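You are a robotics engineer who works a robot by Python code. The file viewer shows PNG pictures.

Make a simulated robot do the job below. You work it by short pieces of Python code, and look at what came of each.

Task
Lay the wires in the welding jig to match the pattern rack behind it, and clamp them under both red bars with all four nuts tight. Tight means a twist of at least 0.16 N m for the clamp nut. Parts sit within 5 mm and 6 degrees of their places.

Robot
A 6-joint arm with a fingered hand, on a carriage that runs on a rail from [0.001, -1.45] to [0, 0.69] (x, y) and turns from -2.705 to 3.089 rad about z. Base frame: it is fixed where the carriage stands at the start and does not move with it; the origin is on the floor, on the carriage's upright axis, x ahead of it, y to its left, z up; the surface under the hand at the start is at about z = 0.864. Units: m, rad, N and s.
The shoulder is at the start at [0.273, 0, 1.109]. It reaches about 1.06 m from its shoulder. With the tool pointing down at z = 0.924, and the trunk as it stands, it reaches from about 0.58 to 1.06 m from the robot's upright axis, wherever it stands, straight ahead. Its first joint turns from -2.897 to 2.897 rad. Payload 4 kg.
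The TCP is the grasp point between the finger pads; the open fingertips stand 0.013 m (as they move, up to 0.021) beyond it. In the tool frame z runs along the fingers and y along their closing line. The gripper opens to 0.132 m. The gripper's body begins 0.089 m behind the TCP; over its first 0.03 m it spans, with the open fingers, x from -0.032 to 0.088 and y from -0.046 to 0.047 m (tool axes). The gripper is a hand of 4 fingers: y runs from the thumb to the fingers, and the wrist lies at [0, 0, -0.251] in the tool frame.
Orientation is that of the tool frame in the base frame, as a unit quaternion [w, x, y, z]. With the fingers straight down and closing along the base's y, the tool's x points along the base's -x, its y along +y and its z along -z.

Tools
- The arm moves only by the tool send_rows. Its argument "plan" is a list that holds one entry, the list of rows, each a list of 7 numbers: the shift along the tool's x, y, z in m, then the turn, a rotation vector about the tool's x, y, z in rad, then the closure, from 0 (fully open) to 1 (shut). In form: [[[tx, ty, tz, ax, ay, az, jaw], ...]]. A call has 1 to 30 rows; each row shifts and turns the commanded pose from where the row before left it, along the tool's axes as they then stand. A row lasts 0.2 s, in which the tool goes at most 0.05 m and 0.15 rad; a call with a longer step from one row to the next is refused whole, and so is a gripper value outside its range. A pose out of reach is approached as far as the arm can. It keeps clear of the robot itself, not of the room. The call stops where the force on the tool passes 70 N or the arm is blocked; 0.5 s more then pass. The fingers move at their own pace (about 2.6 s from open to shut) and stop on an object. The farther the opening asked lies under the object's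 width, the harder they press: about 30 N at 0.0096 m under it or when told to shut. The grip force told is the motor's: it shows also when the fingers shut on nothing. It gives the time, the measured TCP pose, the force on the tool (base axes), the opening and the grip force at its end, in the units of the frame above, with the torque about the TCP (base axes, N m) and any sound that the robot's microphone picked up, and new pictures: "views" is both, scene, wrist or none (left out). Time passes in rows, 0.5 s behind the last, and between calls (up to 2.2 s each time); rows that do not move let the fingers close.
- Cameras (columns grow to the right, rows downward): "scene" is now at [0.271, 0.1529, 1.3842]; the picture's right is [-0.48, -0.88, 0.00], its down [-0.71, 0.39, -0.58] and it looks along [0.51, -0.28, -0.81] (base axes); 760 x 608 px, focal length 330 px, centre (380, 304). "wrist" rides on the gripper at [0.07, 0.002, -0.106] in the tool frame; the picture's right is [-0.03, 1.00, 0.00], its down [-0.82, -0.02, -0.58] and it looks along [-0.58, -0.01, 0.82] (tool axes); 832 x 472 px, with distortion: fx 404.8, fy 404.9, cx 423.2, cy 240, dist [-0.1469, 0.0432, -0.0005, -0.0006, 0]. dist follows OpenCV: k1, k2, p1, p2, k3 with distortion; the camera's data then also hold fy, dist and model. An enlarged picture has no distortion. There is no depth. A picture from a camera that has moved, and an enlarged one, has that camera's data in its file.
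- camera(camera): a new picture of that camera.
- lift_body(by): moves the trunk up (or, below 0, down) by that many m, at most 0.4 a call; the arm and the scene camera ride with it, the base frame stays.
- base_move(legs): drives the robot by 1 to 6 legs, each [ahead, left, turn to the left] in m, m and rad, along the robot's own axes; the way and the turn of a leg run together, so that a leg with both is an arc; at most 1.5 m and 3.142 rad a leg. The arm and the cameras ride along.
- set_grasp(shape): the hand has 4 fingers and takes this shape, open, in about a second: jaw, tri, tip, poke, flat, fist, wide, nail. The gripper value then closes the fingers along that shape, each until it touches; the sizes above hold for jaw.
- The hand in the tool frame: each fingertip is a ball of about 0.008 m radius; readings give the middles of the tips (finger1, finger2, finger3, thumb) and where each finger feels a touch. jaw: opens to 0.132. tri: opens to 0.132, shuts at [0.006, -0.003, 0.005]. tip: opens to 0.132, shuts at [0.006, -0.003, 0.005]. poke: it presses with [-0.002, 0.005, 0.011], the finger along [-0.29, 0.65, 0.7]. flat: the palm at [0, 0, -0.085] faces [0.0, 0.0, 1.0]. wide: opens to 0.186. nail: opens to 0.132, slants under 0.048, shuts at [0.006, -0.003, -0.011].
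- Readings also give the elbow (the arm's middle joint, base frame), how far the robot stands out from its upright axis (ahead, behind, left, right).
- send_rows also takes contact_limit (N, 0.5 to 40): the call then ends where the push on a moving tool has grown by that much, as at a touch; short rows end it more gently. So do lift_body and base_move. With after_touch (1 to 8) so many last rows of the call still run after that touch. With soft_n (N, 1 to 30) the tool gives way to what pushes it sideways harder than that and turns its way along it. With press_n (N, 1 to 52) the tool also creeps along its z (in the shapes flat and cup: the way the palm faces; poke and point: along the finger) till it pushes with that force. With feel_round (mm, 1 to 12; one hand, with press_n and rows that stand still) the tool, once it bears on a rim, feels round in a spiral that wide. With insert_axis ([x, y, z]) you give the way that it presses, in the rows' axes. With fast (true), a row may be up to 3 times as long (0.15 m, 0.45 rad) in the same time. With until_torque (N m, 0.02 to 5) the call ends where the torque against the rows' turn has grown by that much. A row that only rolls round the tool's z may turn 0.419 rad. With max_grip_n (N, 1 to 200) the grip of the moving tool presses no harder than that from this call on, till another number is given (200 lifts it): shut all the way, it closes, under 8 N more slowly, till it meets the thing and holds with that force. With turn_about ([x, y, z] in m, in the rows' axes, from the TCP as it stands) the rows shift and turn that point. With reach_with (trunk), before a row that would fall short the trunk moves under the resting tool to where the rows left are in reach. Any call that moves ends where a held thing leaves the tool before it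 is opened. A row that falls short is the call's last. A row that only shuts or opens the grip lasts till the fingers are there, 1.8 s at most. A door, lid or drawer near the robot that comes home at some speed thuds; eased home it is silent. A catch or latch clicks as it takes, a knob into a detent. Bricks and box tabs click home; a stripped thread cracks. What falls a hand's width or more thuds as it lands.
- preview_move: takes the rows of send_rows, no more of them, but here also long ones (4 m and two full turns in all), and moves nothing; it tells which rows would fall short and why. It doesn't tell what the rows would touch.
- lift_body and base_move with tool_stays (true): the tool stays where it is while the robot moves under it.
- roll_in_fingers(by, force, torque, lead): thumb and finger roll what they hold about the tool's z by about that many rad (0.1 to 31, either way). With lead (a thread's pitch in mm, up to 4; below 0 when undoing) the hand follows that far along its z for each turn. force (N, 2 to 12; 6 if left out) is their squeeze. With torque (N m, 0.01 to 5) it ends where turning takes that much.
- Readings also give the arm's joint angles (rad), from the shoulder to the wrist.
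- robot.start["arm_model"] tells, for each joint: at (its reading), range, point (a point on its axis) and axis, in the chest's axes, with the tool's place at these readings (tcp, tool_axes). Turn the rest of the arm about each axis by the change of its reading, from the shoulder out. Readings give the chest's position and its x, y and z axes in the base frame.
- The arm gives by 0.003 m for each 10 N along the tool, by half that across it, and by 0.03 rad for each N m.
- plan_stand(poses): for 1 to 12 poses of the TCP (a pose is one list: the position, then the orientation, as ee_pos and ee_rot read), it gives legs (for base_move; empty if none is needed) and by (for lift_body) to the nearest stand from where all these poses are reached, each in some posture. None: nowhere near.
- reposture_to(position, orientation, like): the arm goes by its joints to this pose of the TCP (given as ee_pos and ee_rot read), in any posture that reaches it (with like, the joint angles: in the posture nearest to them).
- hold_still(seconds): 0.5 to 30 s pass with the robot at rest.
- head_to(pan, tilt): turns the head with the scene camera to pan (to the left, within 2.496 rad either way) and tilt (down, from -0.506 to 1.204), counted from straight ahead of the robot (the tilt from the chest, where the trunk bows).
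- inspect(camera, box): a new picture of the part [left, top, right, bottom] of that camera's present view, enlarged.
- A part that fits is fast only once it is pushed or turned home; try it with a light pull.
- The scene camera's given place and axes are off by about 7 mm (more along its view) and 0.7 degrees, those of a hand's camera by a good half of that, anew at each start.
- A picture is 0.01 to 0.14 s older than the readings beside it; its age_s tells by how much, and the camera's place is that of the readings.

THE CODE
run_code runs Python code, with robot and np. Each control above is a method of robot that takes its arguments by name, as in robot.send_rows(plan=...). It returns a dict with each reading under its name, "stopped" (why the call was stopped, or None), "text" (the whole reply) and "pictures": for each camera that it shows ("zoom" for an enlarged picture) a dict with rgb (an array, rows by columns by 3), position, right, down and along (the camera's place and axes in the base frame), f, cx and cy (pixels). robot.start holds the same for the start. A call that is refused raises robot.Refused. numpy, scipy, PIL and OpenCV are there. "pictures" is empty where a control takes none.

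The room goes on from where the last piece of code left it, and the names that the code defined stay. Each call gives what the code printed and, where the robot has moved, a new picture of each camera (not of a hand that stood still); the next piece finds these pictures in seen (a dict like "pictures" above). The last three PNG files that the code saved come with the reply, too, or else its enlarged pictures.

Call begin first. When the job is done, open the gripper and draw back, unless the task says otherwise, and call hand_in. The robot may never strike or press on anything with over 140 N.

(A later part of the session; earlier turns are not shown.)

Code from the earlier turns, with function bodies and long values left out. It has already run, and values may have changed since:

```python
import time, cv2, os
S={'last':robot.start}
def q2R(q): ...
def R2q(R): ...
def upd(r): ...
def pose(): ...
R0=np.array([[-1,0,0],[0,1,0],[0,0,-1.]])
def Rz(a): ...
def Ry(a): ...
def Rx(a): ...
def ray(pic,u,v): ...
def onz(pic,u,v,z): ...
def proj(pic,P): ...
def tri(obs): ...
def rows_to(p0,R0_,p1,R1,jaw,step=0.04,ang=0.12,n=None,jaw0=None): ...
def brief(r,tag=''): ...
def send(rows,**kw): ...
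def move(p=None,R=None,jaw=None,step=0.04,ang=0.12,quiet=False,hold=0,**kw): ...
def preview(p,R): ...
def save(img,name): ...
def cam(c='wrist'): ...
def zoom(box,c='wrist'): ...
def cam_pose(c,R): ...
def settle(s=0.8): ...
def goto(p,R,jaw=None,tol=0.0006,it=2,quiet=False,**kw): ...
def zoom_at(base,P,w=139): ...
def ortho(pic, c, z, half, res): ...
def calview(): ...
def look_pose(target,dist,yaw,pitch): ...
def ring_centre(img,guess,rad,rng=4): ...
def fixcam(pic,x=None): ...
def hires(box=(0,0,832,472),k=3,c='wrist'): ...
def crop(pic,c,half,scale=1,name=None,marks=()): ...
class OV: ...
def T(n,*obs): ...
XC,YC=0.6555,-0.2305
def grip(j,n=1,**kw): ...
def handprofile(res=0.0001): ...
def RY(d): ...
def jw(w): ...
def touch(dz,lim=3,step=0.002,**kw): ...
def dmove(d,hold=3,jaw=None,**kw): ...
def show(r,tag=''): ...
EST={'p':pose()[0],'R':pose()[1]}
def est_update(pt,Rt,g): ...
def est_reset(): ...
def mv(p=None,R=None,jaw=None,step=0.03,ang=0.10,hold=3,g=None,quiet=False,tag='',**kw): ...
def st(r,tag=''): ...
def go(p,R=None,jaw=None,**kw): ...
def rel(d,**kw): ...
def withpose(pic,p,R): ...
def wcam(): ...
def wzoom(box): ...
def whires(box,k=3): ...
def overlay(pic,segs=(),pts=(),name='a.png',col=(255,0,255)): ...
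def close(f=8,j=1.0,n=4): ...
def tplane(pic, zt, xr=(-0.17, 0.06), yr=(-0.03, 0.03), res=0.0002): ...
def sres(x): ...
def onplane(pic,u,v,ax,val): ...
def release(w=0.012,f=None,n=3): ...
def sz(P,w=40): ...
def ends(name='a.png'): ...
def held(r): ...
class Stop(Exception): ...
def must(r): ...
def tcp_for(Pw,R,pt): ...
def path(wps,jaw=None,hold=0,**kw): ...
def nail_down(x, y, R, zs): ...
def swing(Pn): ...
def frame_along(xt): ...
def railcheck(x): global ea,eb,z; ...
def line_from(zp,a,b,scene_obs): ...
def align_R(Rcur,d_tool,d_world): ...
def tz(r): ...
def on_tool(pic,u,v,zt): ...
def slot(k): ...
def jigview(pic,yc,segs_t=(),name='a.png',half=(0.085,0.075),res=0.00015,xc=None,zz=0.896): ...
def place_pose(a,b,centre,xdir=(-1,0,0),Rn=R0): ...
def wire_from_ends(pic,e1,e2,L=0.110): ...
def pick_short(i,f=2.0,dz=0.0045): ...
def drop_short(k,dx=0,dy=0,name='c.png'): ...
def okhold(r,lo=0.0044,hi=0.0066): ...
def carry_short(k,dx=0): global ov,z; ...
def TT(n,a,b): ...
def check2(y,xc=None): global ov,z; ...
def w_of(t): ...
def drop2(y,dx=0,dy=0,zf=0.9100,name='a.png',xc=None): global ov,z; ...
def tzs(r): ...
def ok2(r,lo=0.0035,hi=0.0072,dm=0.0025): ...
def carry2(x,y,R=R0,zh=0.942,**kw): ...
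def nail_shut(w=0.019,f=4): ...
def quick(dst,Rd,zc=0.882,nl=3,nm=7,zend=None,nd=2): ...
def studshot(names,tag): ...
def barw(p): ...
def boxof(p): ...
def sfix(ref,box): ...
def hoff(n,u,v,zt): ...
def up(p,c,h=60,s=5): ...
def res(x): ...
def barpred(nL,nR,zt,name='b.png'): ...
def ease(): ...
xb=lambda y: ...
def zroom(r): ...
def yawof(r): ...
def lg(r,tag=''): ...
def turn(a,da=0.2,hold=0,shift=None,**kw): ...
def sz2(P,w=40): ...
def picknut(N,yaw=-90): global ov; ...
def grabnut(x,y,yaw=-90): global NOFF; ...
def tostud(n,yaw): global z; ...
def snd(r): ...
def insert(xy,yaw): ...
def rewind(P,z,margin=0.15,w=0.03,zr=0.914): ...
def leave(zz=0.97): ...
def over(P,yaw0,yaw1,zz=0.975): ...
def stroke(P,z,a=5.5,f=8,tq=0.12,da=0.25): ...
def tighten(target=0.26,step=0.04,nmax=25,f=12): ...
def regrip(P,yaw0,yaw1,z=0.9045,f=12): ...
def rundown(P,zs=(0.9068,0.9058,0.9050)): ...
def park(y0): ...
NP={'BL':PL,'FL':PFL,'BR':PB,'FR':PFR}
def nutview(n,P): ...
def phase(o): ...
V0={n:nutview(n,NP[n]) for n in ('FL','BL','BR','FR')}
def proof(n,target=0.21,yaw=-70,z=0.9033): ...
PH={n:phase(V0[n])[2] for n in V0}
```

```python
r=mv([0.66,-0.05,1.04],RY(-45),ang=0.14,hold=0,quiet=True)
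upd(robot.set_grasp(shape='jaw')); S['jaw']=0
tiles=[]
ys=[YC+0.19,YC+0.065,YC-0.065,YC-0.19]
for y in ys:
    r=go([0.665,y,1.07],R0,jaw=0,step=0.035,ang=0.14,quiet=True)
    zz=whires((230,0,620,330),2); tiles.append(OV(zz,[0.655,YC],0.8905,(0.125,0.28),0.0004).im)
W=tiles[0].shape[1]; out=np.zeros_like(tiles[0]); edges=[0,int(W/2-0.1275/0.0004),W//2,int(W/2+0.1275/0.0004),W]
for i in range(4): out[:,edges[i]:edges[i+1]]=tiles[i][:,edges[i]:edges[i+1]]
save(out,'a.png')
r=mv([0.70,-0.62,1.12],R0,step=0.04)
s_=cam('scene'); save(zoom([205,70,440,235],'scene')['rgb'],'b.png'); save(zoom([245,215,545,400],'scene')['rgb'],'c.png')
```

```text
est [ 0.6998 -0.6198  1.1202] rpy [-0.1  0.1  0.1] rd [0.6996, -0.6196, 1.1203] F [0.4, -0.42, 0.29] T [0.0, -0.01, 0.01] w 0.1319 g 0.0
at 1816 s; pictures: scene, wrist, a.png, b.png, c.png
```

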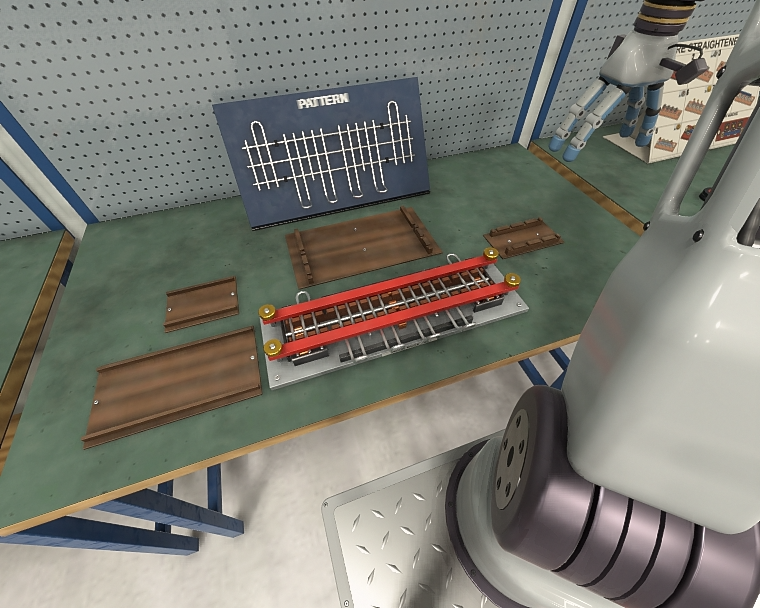

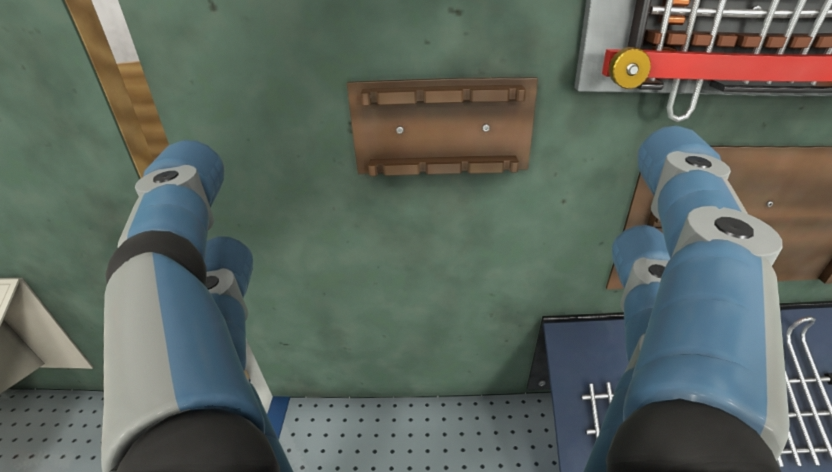

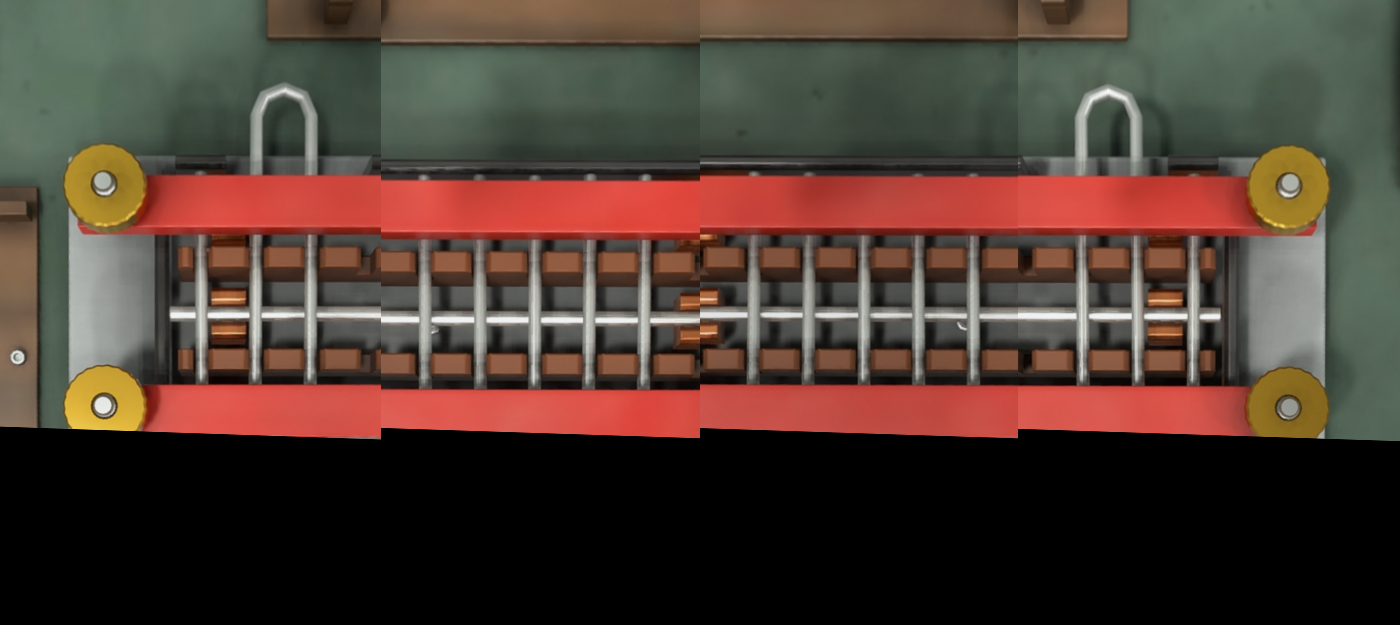

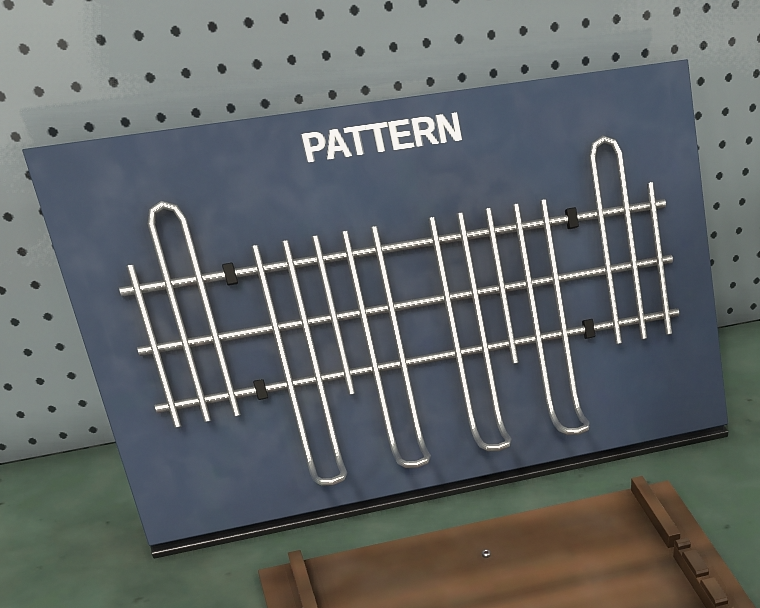

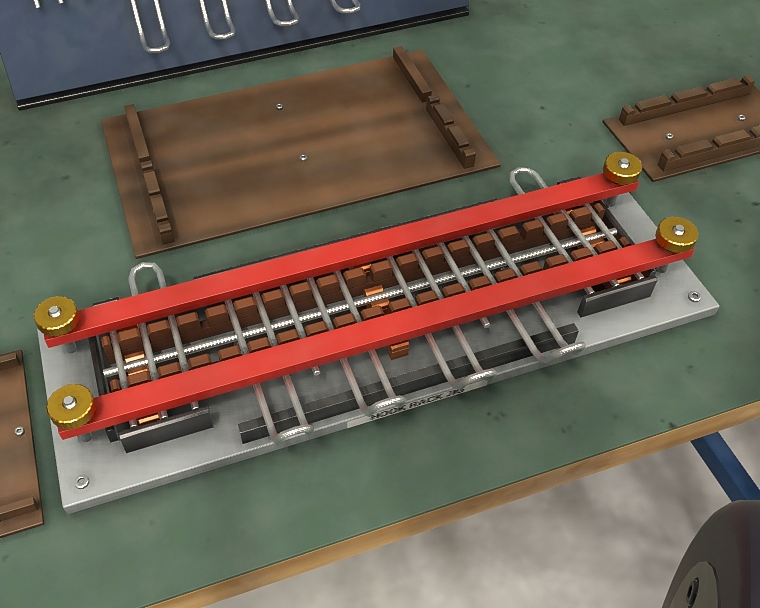

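Request:
hand_in()

```text
Handed in.
```

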